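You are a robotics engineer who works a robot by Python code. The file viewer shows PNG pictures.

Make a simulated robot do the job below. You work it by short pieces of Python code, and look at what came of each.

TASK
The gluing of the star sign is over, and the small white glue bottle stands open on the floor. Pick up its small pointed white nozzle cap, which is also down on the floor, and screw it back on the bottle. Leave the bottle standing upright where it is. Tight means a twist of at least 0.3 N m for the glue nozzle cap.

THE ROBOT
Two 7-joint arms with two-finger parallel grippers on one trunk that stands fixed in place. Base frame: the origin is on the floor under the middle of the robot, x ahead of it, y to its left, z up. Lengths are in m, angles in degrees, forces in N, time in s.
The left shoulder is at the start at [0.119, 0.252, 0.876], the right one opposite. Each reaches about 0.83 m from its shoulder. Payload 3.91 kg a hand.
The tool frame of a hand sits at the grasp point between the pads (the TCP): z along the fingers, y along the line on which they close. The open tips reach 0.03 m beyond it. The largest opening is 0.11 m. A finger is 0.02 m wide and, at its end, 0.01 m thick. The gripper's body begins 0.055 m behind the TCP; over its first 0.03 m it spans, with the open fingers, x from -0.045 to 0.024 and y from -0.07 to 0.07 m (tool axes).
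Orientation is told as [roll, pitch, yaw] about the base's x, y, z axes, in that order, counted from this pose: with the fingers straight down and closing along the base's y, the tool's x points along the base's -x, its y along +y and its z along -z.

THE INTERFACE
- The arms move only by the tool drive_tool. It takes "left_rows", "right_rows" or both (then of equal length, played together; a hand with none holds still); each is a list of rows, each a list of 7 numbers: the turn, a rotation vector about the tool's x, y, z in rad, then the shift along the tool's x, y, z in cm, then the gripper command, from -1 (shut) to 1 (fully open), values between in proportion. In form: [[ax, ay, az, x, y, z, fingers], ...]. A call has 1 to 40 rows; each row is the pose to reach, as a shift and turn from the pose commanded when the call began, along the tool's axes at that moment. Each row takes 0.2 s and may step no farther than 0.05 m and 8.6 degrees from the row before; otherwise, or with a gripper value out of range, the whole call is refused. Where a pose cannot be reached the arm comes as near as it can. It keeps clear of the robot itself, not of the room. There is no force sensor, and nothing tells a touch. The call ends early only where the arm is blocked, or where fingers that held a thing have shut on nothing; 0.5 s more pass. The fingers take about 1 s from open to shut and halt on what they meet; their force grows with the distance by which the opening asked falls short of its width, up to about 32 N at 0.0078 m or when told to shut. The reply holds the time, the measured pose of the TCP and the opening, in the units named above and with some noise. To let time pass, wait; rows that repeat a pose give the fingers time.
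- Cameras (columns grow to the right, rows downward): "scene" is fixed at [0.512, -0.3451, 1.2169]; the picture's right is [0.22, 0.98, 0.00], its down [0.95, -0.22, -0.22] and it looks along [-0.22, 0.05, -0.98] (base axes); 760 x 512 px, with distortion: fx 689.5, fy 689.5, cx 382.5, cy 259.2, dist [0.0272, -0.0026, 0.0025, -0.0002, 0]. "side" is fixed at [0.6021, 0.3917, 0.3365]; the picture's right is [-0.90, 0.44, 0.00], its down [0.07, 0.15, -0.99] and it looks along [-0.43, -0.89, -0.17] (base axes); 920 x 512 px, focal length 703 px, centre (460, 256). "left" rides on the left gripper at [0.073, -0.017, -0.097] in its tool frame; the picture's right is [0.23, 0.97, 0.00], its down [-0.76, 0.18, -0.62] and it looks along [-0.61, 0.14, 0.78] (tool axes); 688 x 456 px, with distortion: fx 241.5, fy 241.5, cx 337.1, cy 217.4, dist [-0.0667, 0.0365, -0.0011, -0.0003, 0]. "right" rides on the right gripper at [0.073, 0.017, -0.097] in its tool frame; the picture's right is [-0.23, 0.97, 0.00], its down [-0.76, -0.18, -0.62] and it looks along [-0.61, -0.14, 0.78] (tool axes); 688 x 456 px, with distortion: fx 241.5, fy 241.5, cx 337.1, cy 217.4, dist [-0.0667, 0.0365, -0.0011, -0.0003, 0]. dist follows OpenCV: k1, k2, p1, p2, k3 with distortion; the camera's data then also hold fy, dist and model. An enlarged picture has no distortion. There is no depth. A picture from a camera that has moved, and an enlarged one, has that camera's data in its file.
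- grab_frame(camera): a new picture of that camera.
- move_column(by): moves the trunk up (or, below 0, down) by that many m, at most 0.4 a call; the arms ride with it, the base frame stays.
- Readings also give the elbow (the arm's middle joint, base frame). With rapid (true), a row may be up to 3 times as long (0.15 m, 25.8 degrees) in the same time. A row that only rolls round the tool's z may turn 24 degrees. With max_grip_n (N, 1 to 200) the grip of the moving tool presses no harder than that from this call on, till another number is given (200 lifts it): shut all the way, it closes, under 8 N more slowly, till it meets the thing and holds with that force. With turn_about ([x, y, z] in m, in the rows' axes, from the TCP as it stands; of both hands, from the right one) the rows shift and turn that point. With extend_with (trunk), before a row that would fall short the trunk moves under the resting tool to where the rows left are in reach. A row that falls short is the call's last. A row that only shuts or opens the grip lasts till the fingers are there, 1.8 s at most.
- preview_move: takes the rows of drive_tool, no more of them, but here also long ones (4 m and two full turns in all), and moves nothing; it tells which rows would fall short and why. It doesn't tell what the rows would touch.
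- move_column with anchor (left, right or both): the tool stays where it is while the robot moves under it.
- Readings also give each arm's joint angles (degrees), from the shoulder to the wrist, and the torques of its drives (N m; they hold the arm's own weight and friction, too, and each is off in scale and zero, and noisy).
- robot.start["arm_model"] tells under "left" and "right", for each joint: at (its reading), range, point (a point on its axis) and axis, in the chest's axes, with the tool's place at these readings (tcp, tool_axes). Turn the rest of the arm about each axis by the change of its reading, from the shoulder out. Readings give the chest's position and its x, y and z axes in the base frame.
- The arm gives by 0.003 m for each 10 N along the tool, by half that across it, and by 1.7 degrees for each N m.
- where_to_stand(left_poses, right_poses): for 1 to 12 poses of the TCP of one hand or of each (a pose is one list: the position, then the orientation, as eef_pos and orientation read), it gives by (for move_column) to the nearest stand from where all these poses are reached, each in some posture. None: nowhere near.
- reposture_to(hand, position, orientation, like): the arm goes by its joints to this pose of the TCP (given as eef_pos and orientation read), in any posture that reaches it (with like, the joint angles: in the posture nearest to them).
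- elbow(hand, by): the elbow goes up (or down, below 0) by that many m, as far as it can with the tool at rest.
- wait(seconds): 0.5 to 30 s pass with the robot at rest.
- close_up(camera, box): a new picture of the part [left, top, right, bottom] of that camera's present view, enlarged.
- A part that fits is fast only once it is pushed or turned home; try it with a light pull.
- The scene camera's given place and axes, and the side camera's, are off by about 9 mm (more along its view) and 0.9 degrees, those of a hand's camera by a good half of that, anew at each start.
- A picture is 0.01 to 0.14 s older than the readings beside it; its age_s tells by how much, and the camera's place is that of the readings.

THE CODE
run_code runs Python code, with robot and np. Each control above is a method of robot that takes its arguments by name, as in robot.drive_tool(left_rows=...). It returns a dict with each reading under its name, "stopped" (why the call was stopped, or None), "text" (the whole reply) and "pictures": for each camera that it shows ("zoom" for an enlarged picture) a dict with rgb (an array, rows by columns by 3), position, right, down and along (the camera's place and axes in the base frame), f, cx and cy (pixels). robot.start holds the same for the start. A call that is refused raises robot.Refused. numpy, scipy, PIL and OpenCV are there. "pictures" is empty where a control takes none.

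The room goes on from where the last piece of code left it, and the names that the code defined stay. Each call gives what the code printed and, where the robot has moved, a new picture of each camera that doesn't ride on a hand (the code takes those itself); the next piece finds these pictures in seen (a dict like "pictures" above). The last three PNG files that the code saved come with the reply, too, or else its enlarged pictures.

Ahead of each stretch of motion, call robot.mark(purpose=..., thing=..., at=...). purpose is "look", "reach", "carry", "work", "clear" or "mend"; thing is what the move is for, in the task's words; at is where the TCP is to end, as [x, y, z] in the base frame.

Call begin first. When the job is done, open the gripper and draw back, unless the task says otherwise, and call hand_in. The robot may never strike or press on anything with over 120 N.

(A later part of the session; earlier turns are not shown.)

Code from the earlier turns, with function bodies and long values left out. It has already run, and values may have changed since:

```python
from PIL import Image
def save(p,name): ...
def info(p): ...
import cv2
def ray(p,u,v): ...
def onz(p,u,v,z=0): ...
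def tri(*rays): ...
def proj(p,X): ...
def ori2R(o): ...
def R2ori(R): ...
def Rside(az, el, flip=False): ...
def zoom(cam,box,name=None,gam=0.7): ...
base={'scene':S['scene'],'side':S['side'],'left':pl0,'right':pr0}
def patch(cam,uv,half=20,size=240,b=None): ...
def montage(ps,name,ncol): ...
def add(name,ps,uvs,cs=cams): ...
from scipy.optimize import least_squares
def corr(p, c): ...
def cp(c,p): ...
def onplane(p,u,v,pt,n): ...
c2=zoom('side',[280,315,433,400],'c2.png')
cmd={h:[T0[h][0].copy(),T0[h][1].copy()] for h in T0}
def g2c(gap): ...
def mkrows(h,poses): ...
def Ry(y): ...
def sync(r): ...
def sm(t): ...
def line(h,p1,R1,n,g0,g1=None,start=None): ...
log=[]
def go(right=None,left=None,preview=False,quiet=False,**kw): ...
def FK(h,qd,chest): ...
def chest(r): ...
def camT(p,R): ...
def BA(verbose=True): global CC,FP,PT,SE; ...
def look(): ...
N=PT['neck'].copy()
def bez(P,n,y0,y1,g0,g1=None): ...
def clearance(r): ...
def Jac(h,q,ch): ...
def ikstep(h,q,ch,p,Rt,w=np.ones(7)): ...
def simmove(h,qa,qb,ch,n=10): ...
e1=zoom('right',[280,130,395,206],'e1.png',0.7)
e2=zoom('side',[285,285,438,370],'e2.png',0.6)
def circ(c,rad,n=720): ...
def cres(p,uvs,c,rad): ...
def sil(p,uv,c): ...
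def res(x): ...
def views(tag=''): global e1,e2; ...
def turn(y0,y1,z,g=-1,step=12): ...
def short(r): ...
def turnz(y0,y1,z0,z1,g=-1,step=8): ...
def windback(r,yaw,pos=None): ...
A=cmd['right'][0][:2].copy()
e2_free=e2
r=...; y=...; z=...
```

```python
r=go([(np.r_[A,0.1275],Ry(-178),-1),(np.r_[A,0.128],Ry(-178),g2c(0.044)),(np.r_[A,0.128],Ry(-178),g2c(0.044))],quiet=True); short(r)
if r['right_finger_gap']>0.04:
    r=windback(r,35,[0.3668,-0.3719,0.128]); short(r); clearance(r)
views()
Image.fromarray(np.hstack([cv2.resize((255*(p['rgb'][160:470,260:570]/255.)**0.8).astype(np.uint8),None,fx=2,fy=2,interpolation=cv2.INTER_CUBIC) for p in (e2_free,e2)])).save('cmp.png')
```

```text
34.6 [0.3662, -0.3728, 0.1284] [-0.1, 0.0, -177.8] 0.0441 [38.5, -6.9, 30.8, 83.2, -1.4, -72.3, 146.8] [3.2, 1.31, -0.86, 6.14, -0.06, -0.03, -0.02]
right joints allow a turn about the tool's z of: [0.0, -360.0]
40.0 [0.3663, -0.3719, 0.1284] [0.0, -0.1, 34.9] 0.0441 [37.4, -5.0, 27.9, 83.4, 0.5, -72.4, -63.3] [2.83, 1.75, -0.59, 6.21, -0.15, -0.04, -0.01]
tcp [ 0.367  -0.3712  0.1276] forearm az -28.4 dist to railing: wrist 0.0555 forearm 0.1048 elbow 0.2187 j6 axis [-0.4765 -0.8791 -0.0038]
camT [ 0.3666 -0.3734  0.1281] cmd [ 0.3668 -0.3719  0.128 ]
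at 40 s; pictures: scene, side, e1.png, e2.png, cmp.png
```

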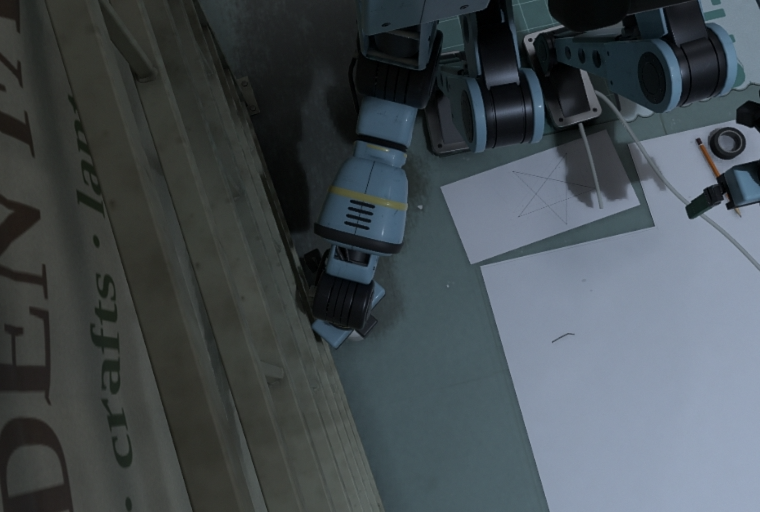

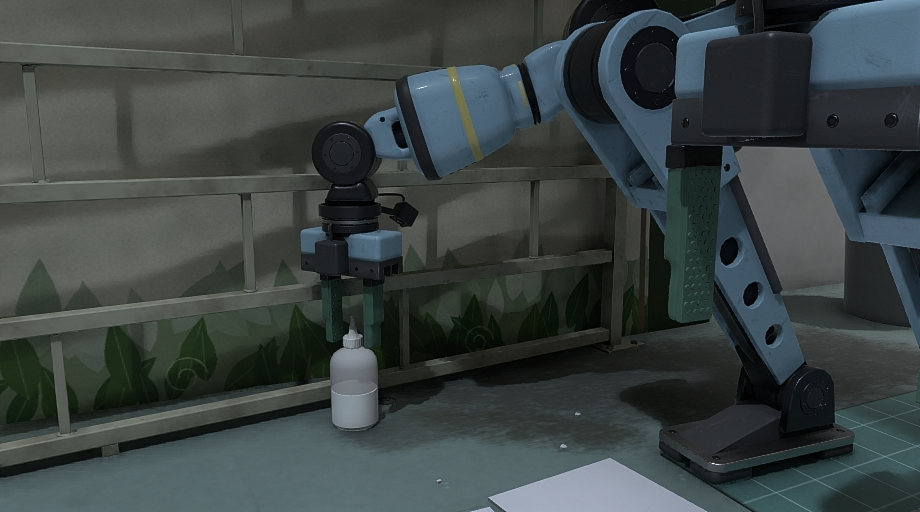

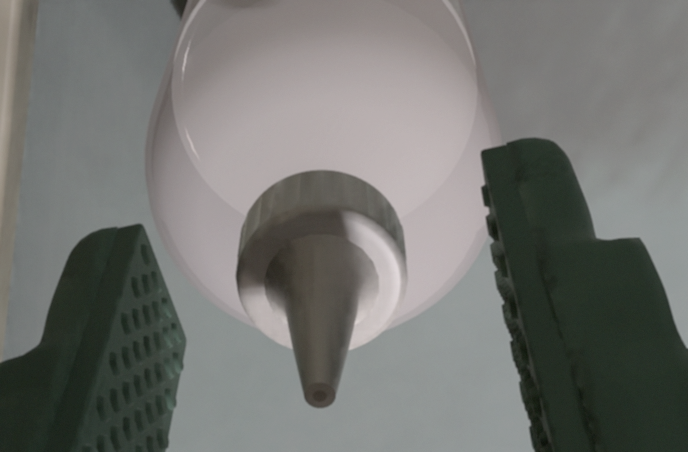

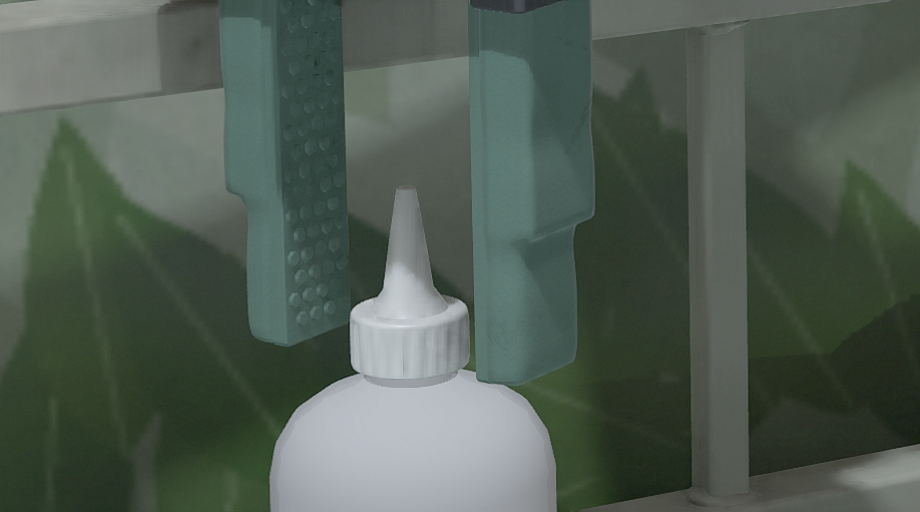

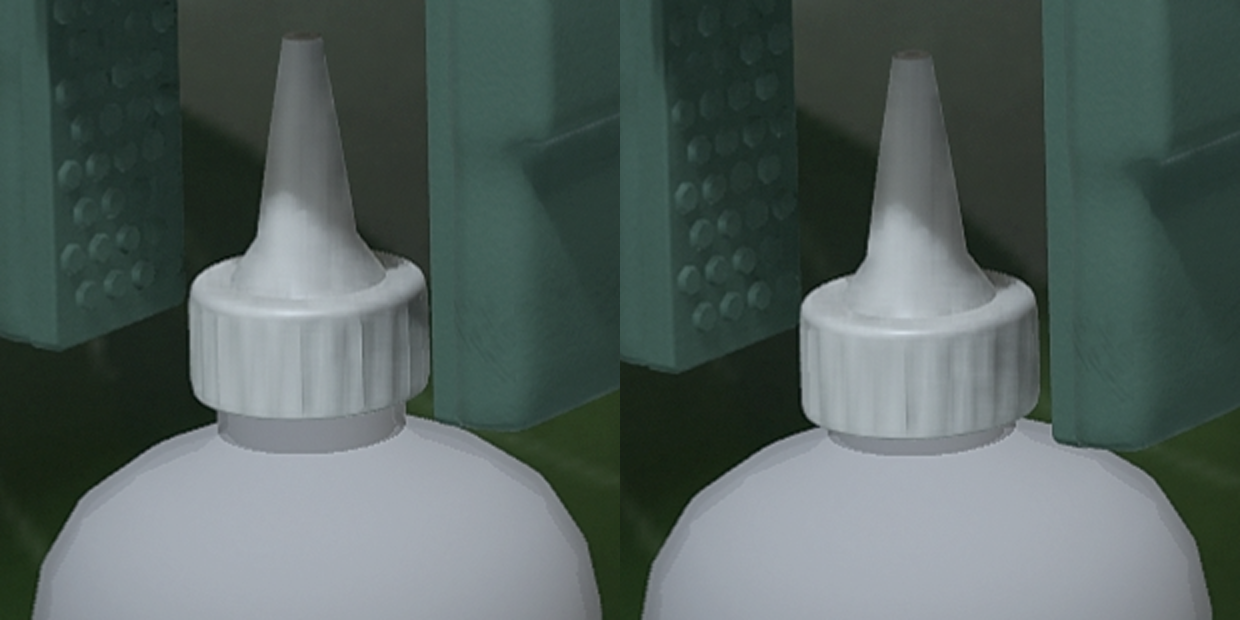

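```python
A=cmd['right'][0][:2].copy(); e2_free2=e2
r=go([(np.r_[A,0.1279],Ry(35),-1)]*4+[(np.r_[A,0.1255],Ry(35),-1)]+turnz(35,3,0.1235,0.123,step=8.3),quiet=True); short(r)
y=3; z=0.123
for y1 in (-29,-61,-93):
    if r['stopped'] or abs(r['right_joint torques'][6]+0.04)>0.13: break
    r=go(turnz(y,y1,z,z-0.0003,step=8.3),quiet=True); y=y1; z-=0.0003; short(r)
views()
```

```text
42.4 [0.3657, -0.3741, 0.1276] [0.2, 0.0, 3.4] 0.022 [39.2, -7.5, 32.0, 82.9, -1.9, -72.4, -35.5] [2.91, 1.34, -0.39, 3.77, -0.19, 0.53, -0.04]
right joints allow a turn about the tool's z of: [0.0, -270.0]
43.5 [0.3662, -0.3738, 0.1274] [0.0, 0.1, -28.8] 0.022 [39.3, -7.6, 31.8, 82.8, -2.3, -72.1, -3.0] [2.71, 1.56, -0.43, 3.46, -0.13, 0.76, -0.01]
right joints allow a turn about the tool's z of: [0.0, -300.0]
44.7 [0.3669, -0.3714, 0.1259] [0.3, 0.1, -60.8] 0.022 [39.0, -7.5, 31.8, 82.9, -1.7, -71.8, 28.9] [2.03, 1.08, 0.05, 3.42, -0.32, 0.51, 0.0]
right joints allow a turn about the tool's z of: [0.0, -330.0]
45.8 [0.3662, -0.3714, 0.1261] [0.3, 0.1, -92.9] 0.022 [39.0, -7.5, 31.7, 82.9, -1.8, -71.7, 61.0] [1.35, 1.36, -0.13, 3.51, -0.3, 0.41, 0.03]
right joints allow a turn about the tool's z of: [0.0, -360.0]
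camT [ 0.3683 -0.3738  0.1262] cmd [ 0.3668 -0.3719  0.1221]
at 46 s; pictures: scene, side, e1.png, e2.png
```

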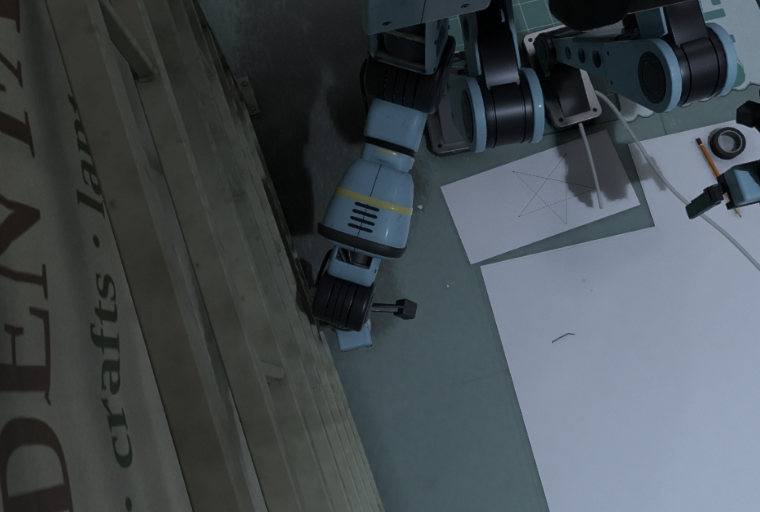

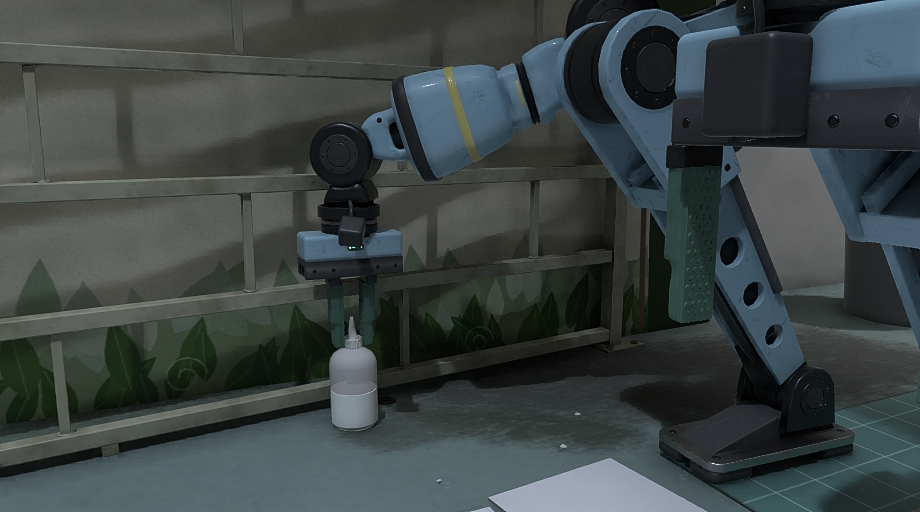

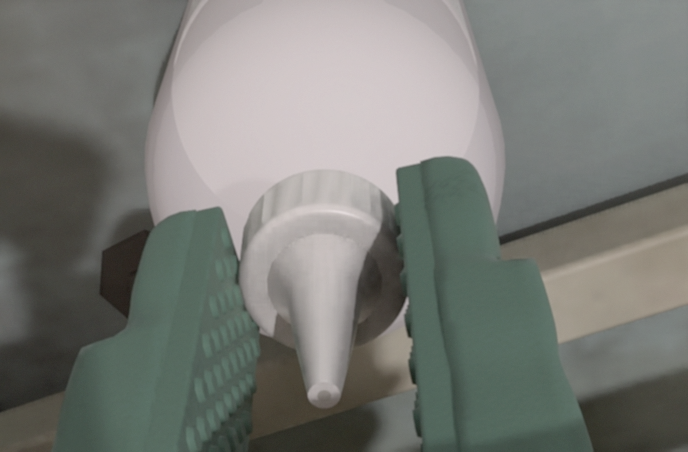

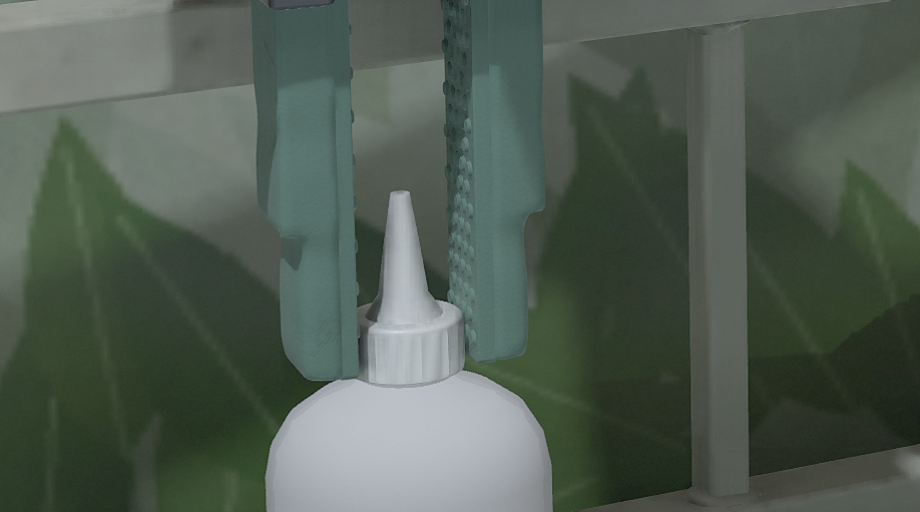

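```python
e1_pre,e2_pre=e1,e2
A=A+np.array([-0.0005,0.0])
for y1 in (-109,-125,-141,-157):
    r=go(turnz(y,y1,z,z-0.0003,step=8.3),quiet=True); y=y1; z-=0.0003; short(r)
    if r['stopped'] or abs(r['right_joint torques'][6]+0.04)>0.14: break
views()
```

```text
46.5 [0.3664, -0.3718, 0.1261] [0.5, -0.2, -108.3] 0.022 [39.0, -7.3, 31.3, 82.7, -2.0, -71.5, 77.0] [0.95, 0.81, -0.43, 2.49, 0.0, -0.15, 0.09]
right joints allow a turn about the tool's z of: [0.0, -360.0]
47.3 [0.3671, -0.374, 0.1279] [0.2, -0.3, -124.9] 0.022 [38.9, -7.3, 31.3, 83.0, -2.2, -71.7, 93.4] [1.17, -1.06, -1.02, 2.93, 0.37, 0.02, 0.06]
right joints allow a turn about the tool's z of: [0.0, -360.0]
48.1 [0.3689, -0.3717, 0.1262] [0.4, 0.2, -140.6] 0.022 [38.9, -7.2, 31.4, 82.7, -1.8, -71.4, 109.2] [0.85, 0.54, -0.45, 1.98, -0.12, 0.0, 0.1]
right joints allow a turn about the tool's z of: [0.0, -360.0]
49.0 [0.3694, -0.3721, 0.1262] [0.5, -0.2, -156.6] 0.022 [39.0, -7.0, 30.9, 82.6, -2.2, -71.7, 125.8] [1.64, -0.72, -1.24, 1.96, 0.42, 0.11, 0.09]
right joints allow a turn about the tool's z of: [0.0, -360.0]
camT [ 0.3699 -0.3733  0.1257] cmd [ 0.3663 -0.3719  0.1209]
at 49 s; pictures: scene, side, e1.png, e2.png
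```

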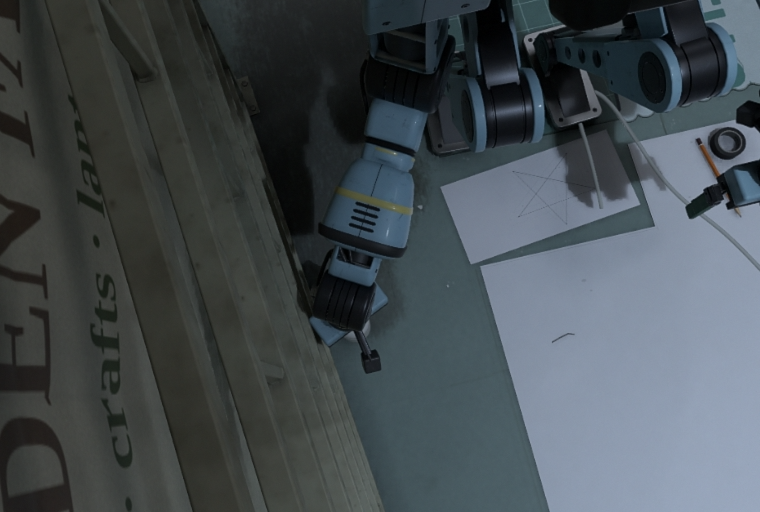

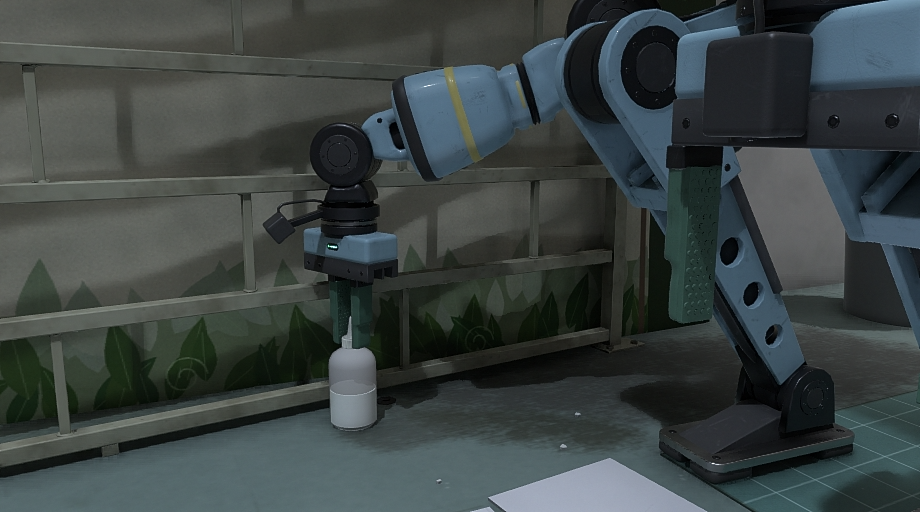

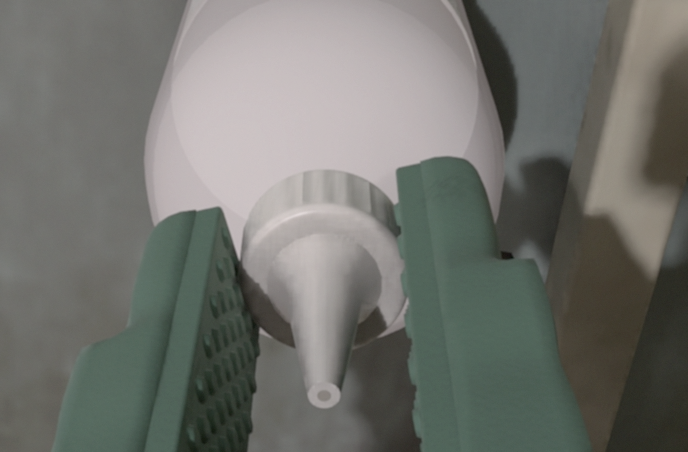

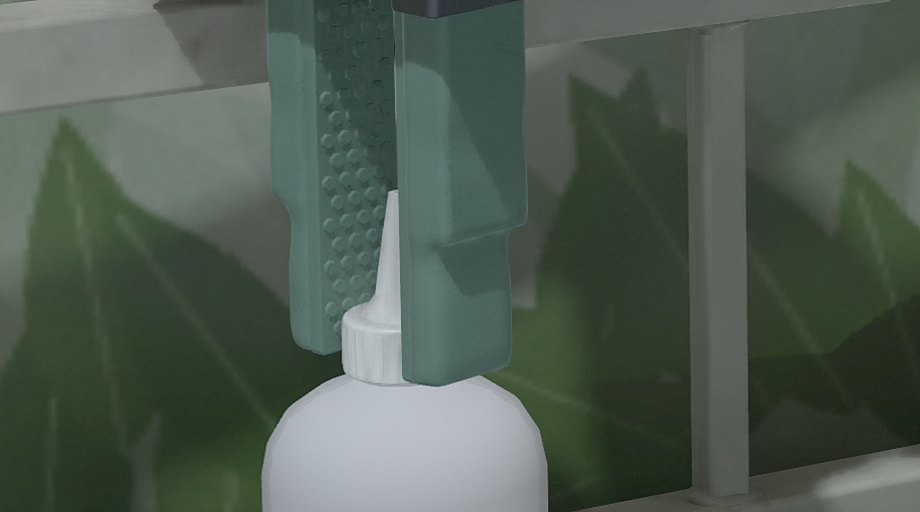

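```python
cmd['left']=[np.array(r['left_eef_pos']),ori2R([0,0.1,0])]
ch=chest(r)
def plan(Bx,By,Bz,az,el,yaw,n=18,show=True):
    p0=cmd['right'][0]; Hr=np.array([Bx,By,Bz+0.1262])
    Rp=[(np.r_[p0[:2]+[0.001,0],0.127],Ry(y),-1),(np.r_[p0[:2]+[0.001,0.001],0.134],Ry(y),-1)]
    s0=Rp[-1][0]+[0,0.001,0.004]
    Rp+=bez([s0,s0+[0,0.08,0.02],Hr-[0,0.01,0.06],Hr],n-2,y,yaw,-1)
    Rl=Rside(az,el); G=np.array([Bx,By,Bz+0.04]); pre=G-0.085*Rl[:,2]
    Lp=line('left',pre,Rl,n,1,g2c(0.09))
    Lp=[(p+np.array([0.03,0,0.02])*np.sin(np.pi*sm((i+1)/n)),R,g) for i,(p,R,g) in enumerate(Lp)]
    q=np.array(r['right_joint angles']);ql=np.array(r['left_joint angles'])
    for i,(a,b) in enumerate(zip(Rp,Lp)):
        q=ikstep('right',q,ch,a[0],a[1]);ql=ikstep('left',ql,ch,b[0],b[1])
        if show and i%3==2: print(a[0],q.round(0),FK('right',q,ch)[2][3],'|',ql.round(0),FK('left',ql,ch)[2][3])
    ql=ikstep('left',ql,ch,G,Rl); print('grasp',ql.round(0),FK('left',ql,ch)[2][[3,5]])
    go(Rp+[Rp[-1]]*2,Lp+[((G+pre)/2,Rl,g2c(0.09)),(G,Rl,g2c(0.09))],preview=True)
    return Rp,Lp,G,Rl
Rp,Lp,G,Rl=plan(0.40,-0.21,0.16,-70,30,-45)
```

```text
[ 0.3673 -0.3672  0.1387] [ 38.  -8.  30.  86.  -2. -74. 125.] [ 0.1196 -0.2215  0.4411] | [ 29.  14. -23. 121.   6. -94.  22.] [0.0703 0.3214 0.4548]
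[ 0.3694 -0.3333  0.1507] [ 35.  -8.  23.  91.  -2. -76. 116.] [ 0.1023 -0.2179  0.4434] | [ 31.  13. -30. 120.   6. -82.  16.] [0.0789 0.3138 0.4513]
[ 0.3791 -0.2806  0.1825] [ 31.  -6.  10.  99.  -2. -82. 100.] [ 0.0846 -0.2248  0.4457] | [ 34.  12. -39. 113.   7. -64.   7.] [0.0944 0.3055 0.4469]
[ 0.3923 -0.2359  0.2286] [ 31.  -0.  -3. 107.  -1. -91.  83.] [ 0.085  -0.2501  0.4445] | [ 39.  11. -48. 101.  13. -43.  -5.] [0.1216 0.2961 0.4422]
[ 0.3992 -0.2143  0.2694] [ 34.   6. -11. 113.   3. -99.  68.] [ 0.0983 -0.2809  0.4435] | [ 47.  10. -60.  88.  21. -25. -16.] [0.1634 0.283  0.44  ]
[ 0.4    -0.21    0.2862] [  35.    9.  -14.  116.    6. -102.   62.] [ 0.1053 -0.296   0.4442] | [ 52.   8. -66.  81.  25. -17. -19.] [0.1893 0.2741 0.4415]
grasp [ 63.  -7. -76.  52.  33.  -4. -19.] [[ 0.2416  0.1856  0.4586]
 [ 0.3437 -0.0554  0.295 ]]
every row is in reach
at 49 s; pictures: scene, side
```

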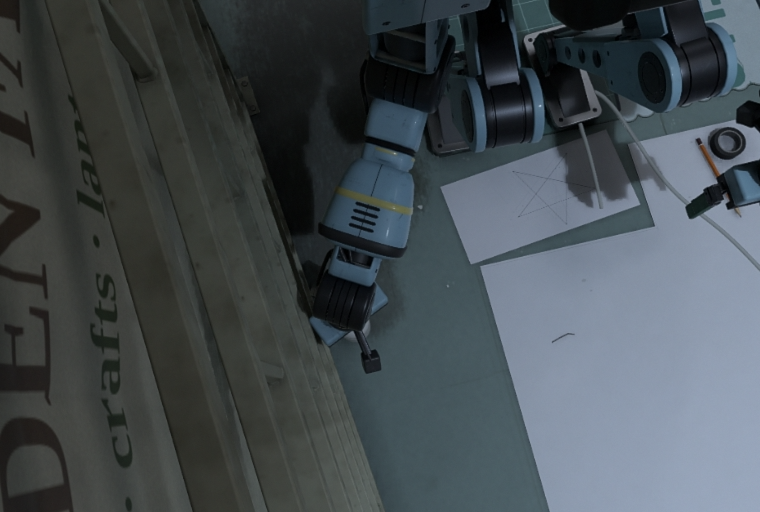

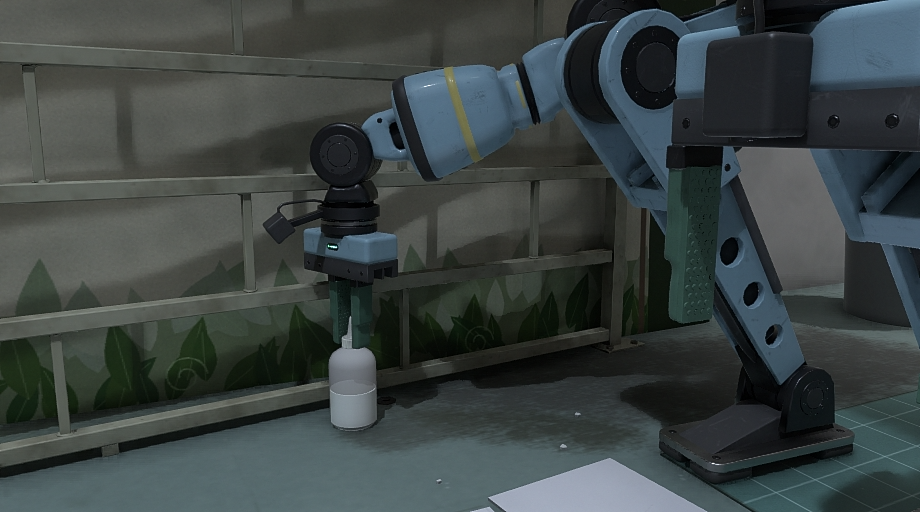

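```python
robot.mark(purpose='carry',thing='glue bottle',at=[float(v) for v in Rp[-1][0]])
r=go(Rp,Lp)
look(); base['left']=robot.grab_frame(camera='left')['pictures']['left']; save(base['left'],'l1.png')
e1=zoom('right',[265,120,415,220],'e1.png',0.7); e2=zoom('side',[230,170,570,360],'e2.png',0.6)
```

```text
Traceback (most recent call last):
  File "code34", line 3, in <module>
    r=go(Rp,Lp)
  File "code12", line 18, in go
    r=robot.drive_tool(**a,**kw); log.append(r)
Refused: row 8 steps farther than a row can; nothing moved
at 49 s; pictures: scene, side
```

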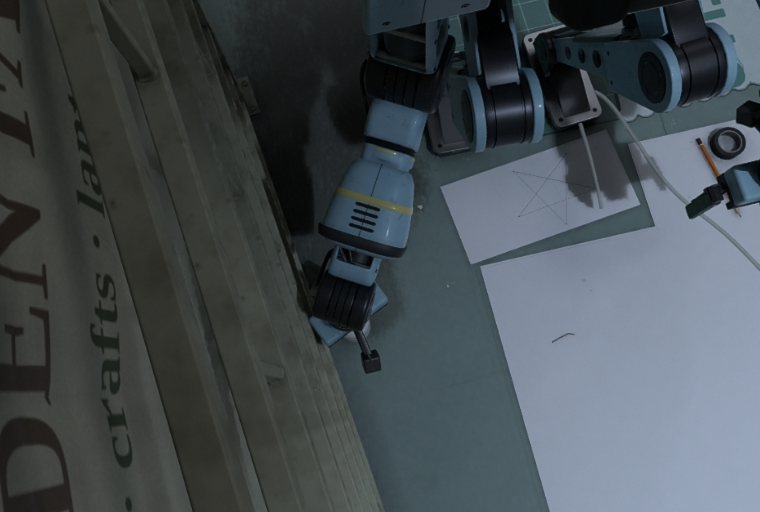

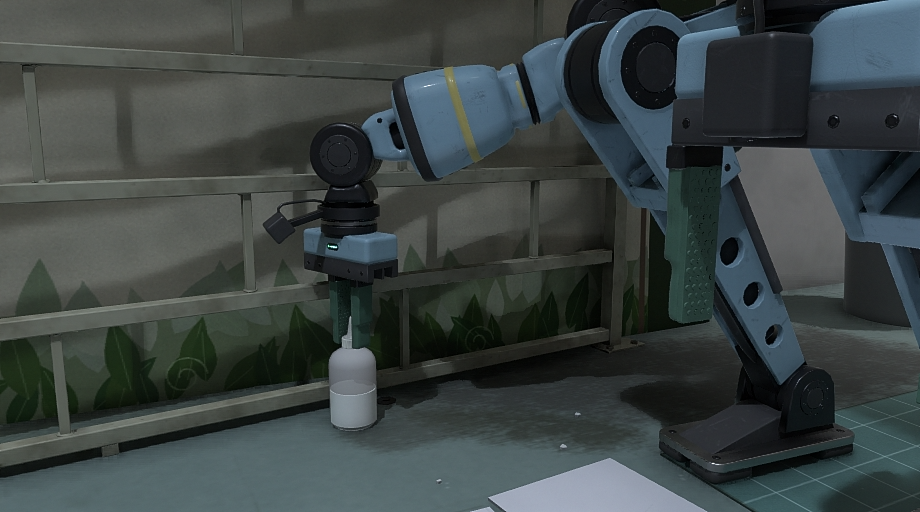

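```python
Rp,Lp,G,Rl=plan(0.40,-0.21,0.16,-70,30,-45,n=23,show=False)
robot.mark(purpose='carry',thing='glue bottle',at=[float(v) for v in Rp[-1][0]])
r=go(Rp,Lp)
look(); base['left']=robot.grab_frame(camera='left')['pictures']['left']
l1=zoom('left',[170,40,500,260],'l1.png',0.8)
e1=zoom('right',[265,120,415,220],'e1.png',0.7); e2=zoom('side',[230,190,590,390],'e2.png',0.6)
```

```text
grasp [ 63.  -7. -76.  52.  33.  -4. -19.] [[ 0.2416  0.1856  0.4586]
 [ 0.3437 -0.0554  0.295 ]]
every row is in reach
time: 54.5
left_eef_pos: [0.375, -0.1405, 0.2415]
left_orientation: [0.2, -60.0, -70.1]
left_finger_gap: 0.0884
left_joint angles: [60.3, 11.0, -78.3, 81.4, 1.9, -14.4, 15.1]
left_joint torques: [9.05, -4.46, 1.73, 5.61, -0.03, 0.72, -0.02]
left_elbow: [0.23, 0.2851, 0.449]
right_eef_pos: [0.3993, -0.2092, 0.2847]
right_orientation: [0.0, -0.2, -45.2]
right_finger_gap: 0.0218
right_joint angles: [35.1, 10.5, -15.3, 116.0, 6.6, -101.1, 63.8]
right_joint torques: [4.2, -0.22, 0.42, 6.55, -0.05, -0.04, -0.02]
right_elbow: [0.1065, -0.3039, 0.4468]
left joints allow a turn about the tool's z of: [300.0, 0.0]
right joints allow a turn about the tool's z of: [50.0, -320.0]
trunk travel left (down, up): [-0.043, 0.471]
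chest position: [0.135, 0.0, 0.7869]
chest axes: [[0.6781, 0.0, -0.7349], [0.0, 1.0, 0.0], [0.7349, 0.0, 0.6781]] 
stopped: None
at 55 s; pictures: scene, side, l1.png, e1.png, e2.png
```

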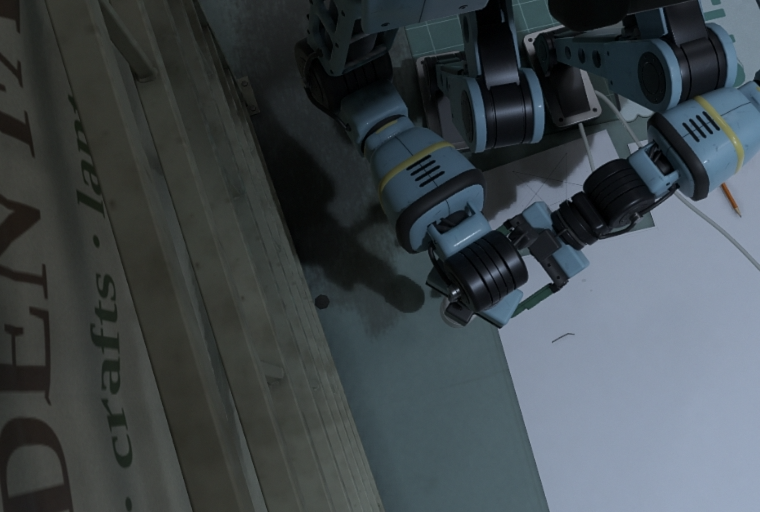

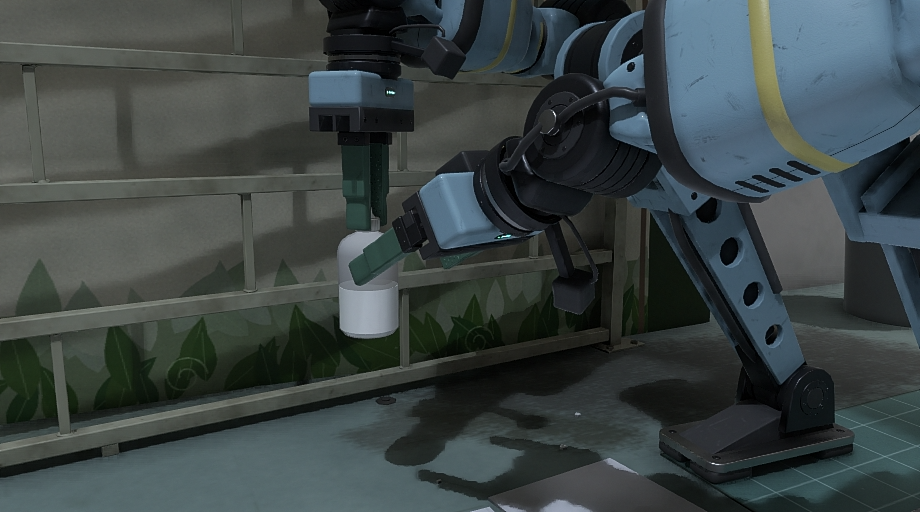

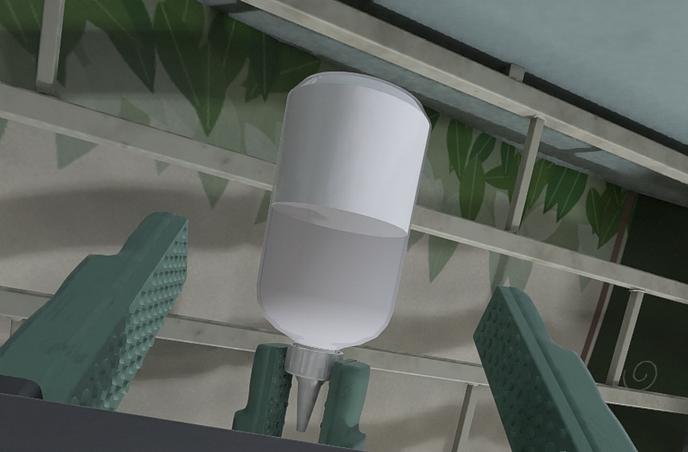

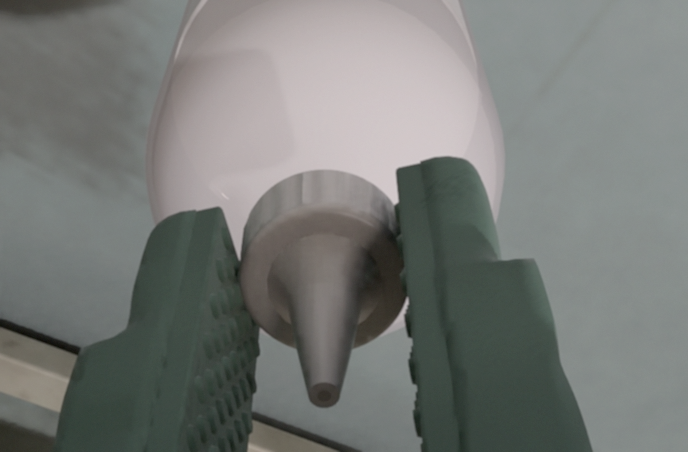

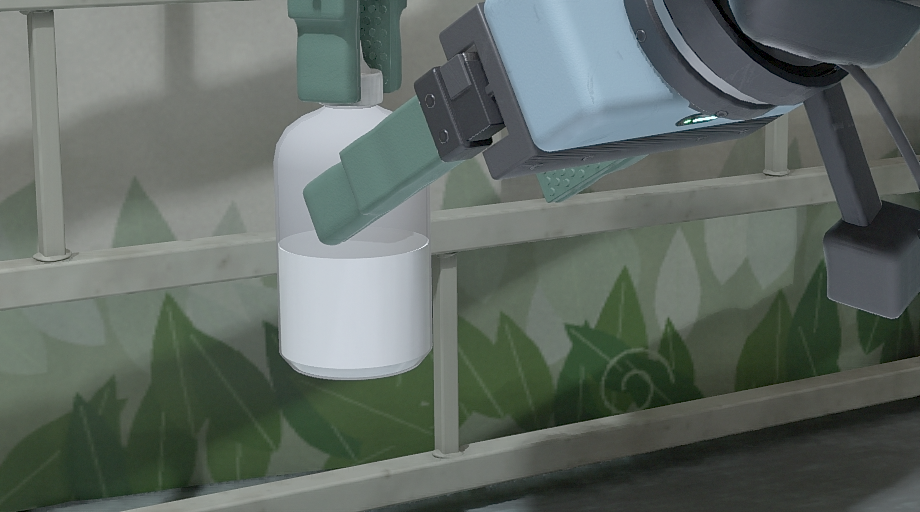

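```python
ql=cp('left',l1); tl=base['left']['position']-Rl@np.array([.073,-.017,-.097])
qq=cp('side',c2); rb=(sil(qq,(595,400),N)-sil(qq,(308.5,400),N))/2; print('rb',rb)
def res(x):
    c=np.r_[x,0.2]
    return np.array([abs(sil(ql,uv,c))-rb for uv in [(272.5,190),(412,212),(285,105),(429,135),(259,285),(395,305)]])*1000
s=least_squares(res,[0.4,-0.21],x_scale=.001); print(s.x,s.fun,'left camT',tl,'cmd',cmd['left'][0])
d=np.r_[s.x,0]-np.r_[tl[:2],0]; print('lateral',d@Rl[:,1],'dist',np.linalg.norm(d), 'nominal',0.085*np.cos(np.radians(30)))
lat=float(np.clip(d@Rl[:,1],-0.003,0.003))
GL=np.array([0.40,-0.21,0.16+0.033])-0.016*Rl[:,2]+lat*Rl[:,1]
Lp=line('left',GL,Rl,8,g2c(0.0884),g2c(0.072))
tx=go(left=Lp,preview=True)
if 'every row' in tx and abs(np.linalg.norm(d)-0.0736)<0.006:
    robot.mark(purpose='reach',thing='glue bottle',at=[float(v) for v in GL])
    r=go(left=Lp)
    base['left']=robot.grab_frame(camera='left')['pictures']['left']
    l1=zoom('left',[170,40,500,260],'l1.png',0.8); e2=zoom('side',[230,190,590,390],'e2.png',0.6)
```

```text
rb 0.027693545823056415
[ 0.4009 -0.215 ] [ 0.0918 -0.4556  0.8901 -0.2233 -1.0268  0.633 ] left camT [ 0.3743 -0.1411  0.242 ] cmd [ 0.3748 -0.1408  0.2425]
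lateral -0.0002759977530521427 dist 0.0785336254285111 nominal 0.07361215932167729
every row is in reach
time: 56.7
left_eef_pos: [0.3967, -0.1977, 0.2008]
left_orientation: [0.4, -60.0, -70.4]
left_finger_gap: 0.0709
left_joint angles: [63.2, -3.3, -78.8, 56.7, 2.3, -4.1, 14.6]
left_joint torques: [10.8, -7.0, 1.51, 5.06, 0.11, 0.75, 0.05]
left_elbow: [0.2453, 0.2025, 0.4543]
right_eef_pos: [0.3993, -0.2092, 0.2846]
right_orientation: [0.0, -0.2, -45.2]
right_finger_gap: 0.0218
right_joint angles: [35.0, 10.4, -15.3, 116.0, 6.6, -101.1, 63.8]
right_joint torques: [4.03, 0.26, 0.37, 6.72, -0.03, -0.1, -0.04]
right_elbow: [0.1079, -0.3063, 0.4445]
left joints allow a turn about the tool's z of: [310.0, -60.0]
trunk travel left (down, up): [-0.043, 0.471]
chest position: [0.135, 0.0, 0.7869]
chest axes: [[0.6781, 0.0, -0.735], [0.0, 1.0, 0.0], [0.735, 0.0, 0.6781]] 
stopped: None
at 57 s; pictures: scene, side, l1.png, e2.png
```

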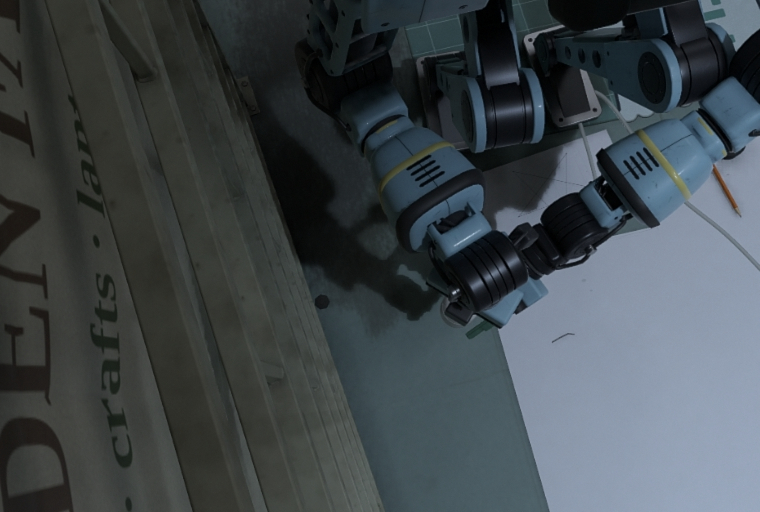

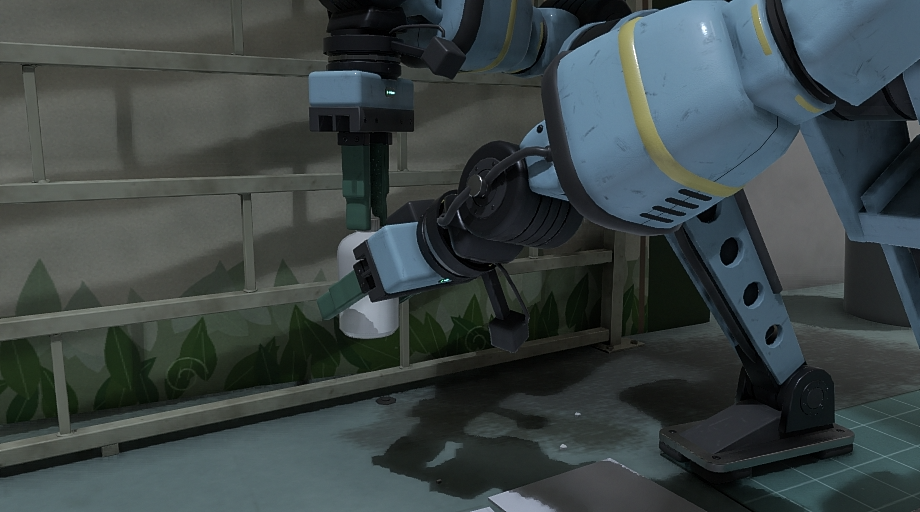

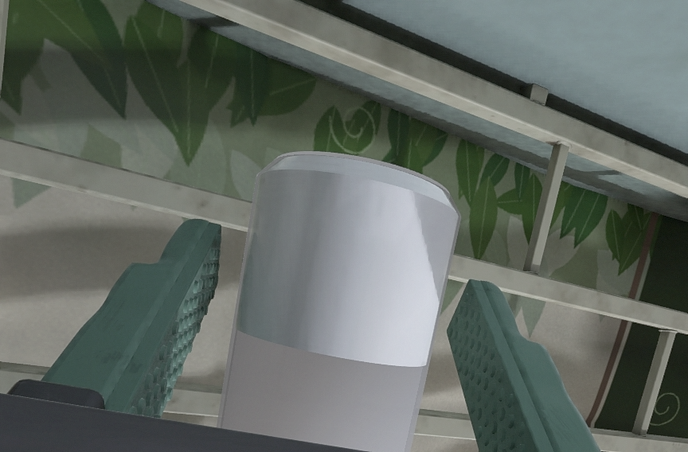

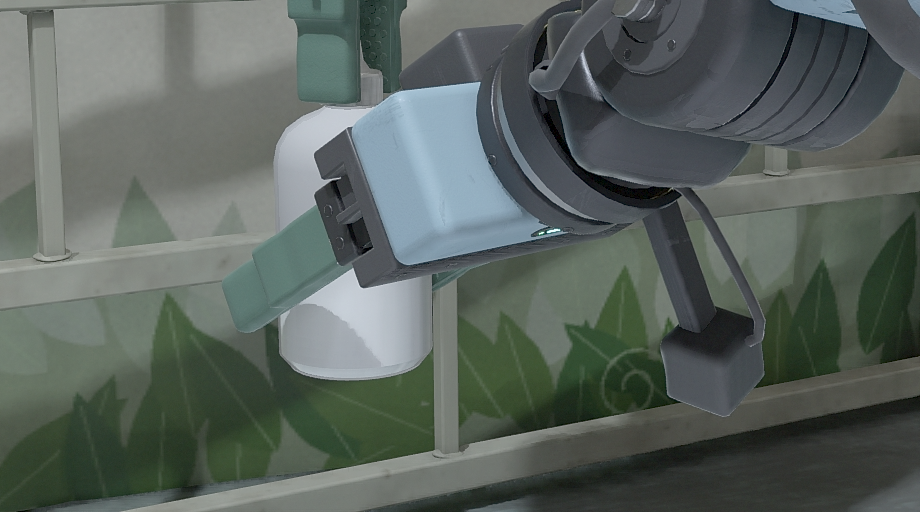

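```python
Rm=ori2R(r['left_orientation'])
ql=cp('left',l1); tl=base['left']['position']-Rm@np.array([.073,-.017,-.097])
def res(x):
    c=np.r_[x,0.2]
    return np.array([abs(sil(ql,uv,c))-rb for uv in [(254,190),(459,230),(233,330),(430,368),(218,420),(414,445)]])*1000
s=least_squares(res,[0.4,-0.21],x_scale=.001); print(s.x,s.fun,tl)
d=np.r_[s.x,0]-np.r_[tl[:2],0]; print('lateral',d@Rm[:,1],'dist',np.linalg.norm(d))
g=r['left_finger_gap']/2+FP[2]
print(proj(ql,[tl+Rm@[FP[0],sy*g,FP[1]] for sy in(-1,1)]))
look(); e1=zoom('right',[210,40,470,215],'e1.png',0.7)
```

```text
[ 0.4002 -0.2112] [ 0.389  -0.5062 -0.1968  0.0562 -0.2047  0.4378] [ 0.395  -0.1965  0.2008]
lateral -0.0001334227562594203 dist 0.015559469778353917
[[220.774  224.5989]
 [468.8954 279.001 ]]
at 57 s; pictures: e1.png
```

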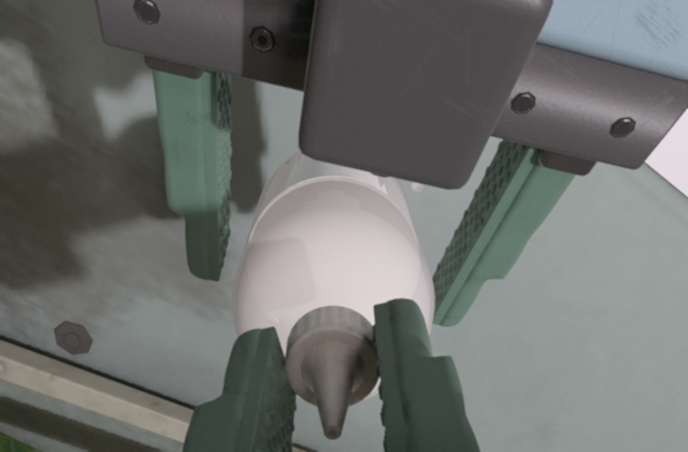

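```python
r=go(left=[(GL,Rl,-1)]*2,max_grip_n=22,quiet=True); print(r['left_finger_gap'],r['left_joint torques']); short(r)
e1_t0=zoom('right',[280,140,395,216],'e0.png',0.7)
robot.mark(purpose='work',thing='glue nozzle cap',at=[float(v) for v in cmd['right'][0]])
A=cmd['right'][0][:2].copy(); z=cmd['right'][0][2]; y=-45
if 0.048<r['left_finger_gap']<0.058:
  for i in range(4):
    r=go(turn(y,y-8,z,step=4),quiet=True); y-=8; short(r); print('   left',r['left_finger_gap'],r['left_joint torques'])
    if r['stopped'] or r['right_joint torques'][6]>0.42: break
e1=zoom('right',[280,140,395,216],'e1.png',0.7)
```

```text
0.0531 [11.01, -6.82, 1.64, 5.12, 0.01, 0.81, -0.05]
57.9 [0.3994, -0.2091, 0.2848] [0.2, -0.1, -45.3] 0.0218 [35.0, 10.4, -15.3, 116.0, 6.6, -101.0, 63.8] [3.76, 0.14, 0.45, 6.57, 0.01, -0.21, -0.05]
left joints allow a turn about the tool's z of: [310.0, -60.0]
58.8 [0.3997, -0.2089, 0.2847] [0.1, 0.0, -52.4] 0.0221 [34.5, 8.1, -13.4, 115.9, 4.8, -101.4, 68.3] [3.87, -0.46, 0.14, 6.8, -0.04, 0.1, 0.23]
right joints allow a turn about the tool's z of: [40.0, -330.0]
   left 0.0531 [9.22, -7.72, 1.8, 4.58, -0.04, 0.84, -0.01]
59.5 [0.399, -0.2093, 0.2852] [-0.1, 0.1, -60.6] 0.0221 [33.9, 5.4, -11.3, 116.0, 2.7, -101.8, 73.5] [3.96, -1.39, -0.01, 7.33, -0.03, -0.06, 0.38]
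right joints allow a turn about the tool's z of: [30.0, -340.0]
   left 0.0534 [9.49, -6.08, 1.92, 4.51, 0.07, 0.49, 0.2]
60.2 [0.3992, -0.2096, 0.2873] [0.0, -0.1, -69.2] 0.0219 [33.6, 2.5, -9.3, 115.8, 0.1, -101.9, 78.8] [3.54, -1.99, -1.21, 6.77, 0.31, -0.41, 0.16]
right joints allow a turn about the tool's z of: [20.0, -350.0]
   left 0.0524 [11.03, -8.23, 1.79, 5.02, 0.11, 0.88, 0.12]
61.0 [0.4011, -0.2099, 0.2874] [-0.2, -0.2, -76.4] 0.0222 [33.4, 0.9, -8.4, 115.9, -1.5, -102.2, 84.3] [4.07, -2.36, -0.22, 7.39, 0.03, 0.0, 0.45]
right joints allow a turn about the tool's z of: [20.0, -350.0]
   left 0.0523 [10.44, -7.21, 1.5, 4.94, 0.22, 0.52, 0.28]
at 61 s; pictures: scene, side, e0.png, e1.png
```

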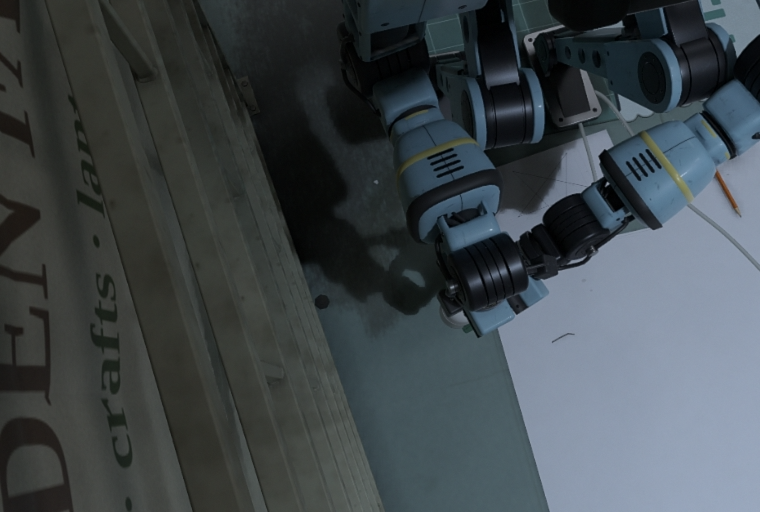

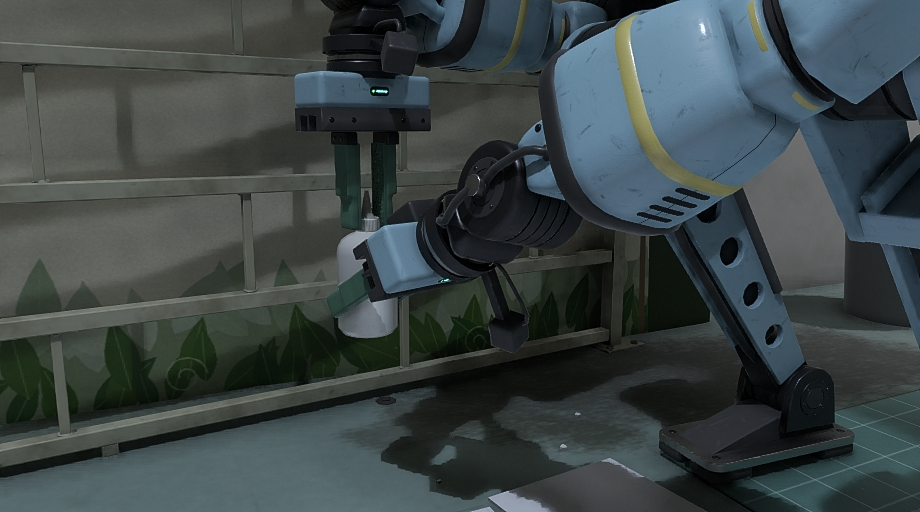

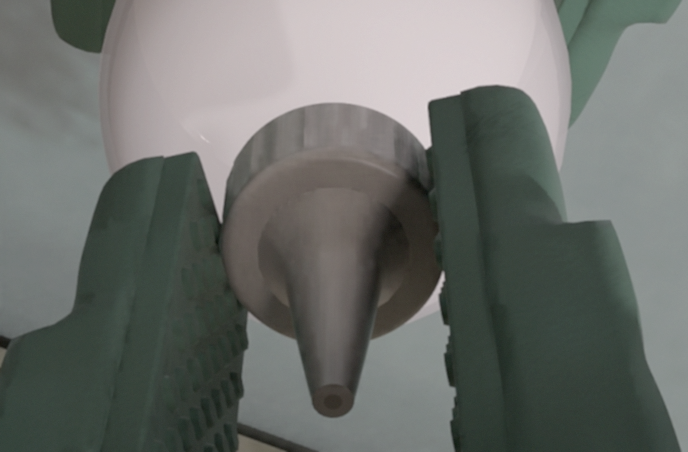

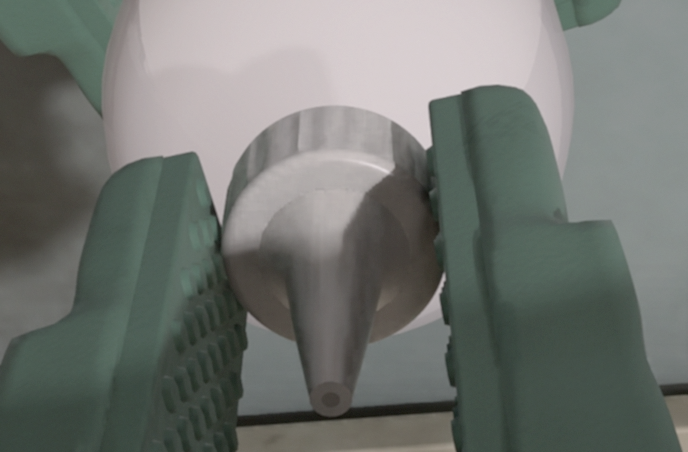

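```python
r=robot.wait(seconds=0.5); short(r); print(r['left_joint torques'],r['left_eef_pos'],r['left_orientation'])
e2=zoom('side',[290,180,443,265],'e2.png',0.7)
```

```text
61.5 [0.4011, -0.2103, 0.287] [0.1, 0.2, -76.5] 0.0219 [33.2, 0.8, -8.0, 115.9, -1.0, -101.9, 84.2] [3.71, -2.26, -0.36, 7.26, 0.03, 0.08, 0.41]
[9.62, -7.47, 2.0, 4.72, 0.14, 0.66, 0.26] [0.3952, -0.1964, 0.2012] [0.4, -60.0, -71.3]
at 61 s; pictures: scene, side, e2.png
```

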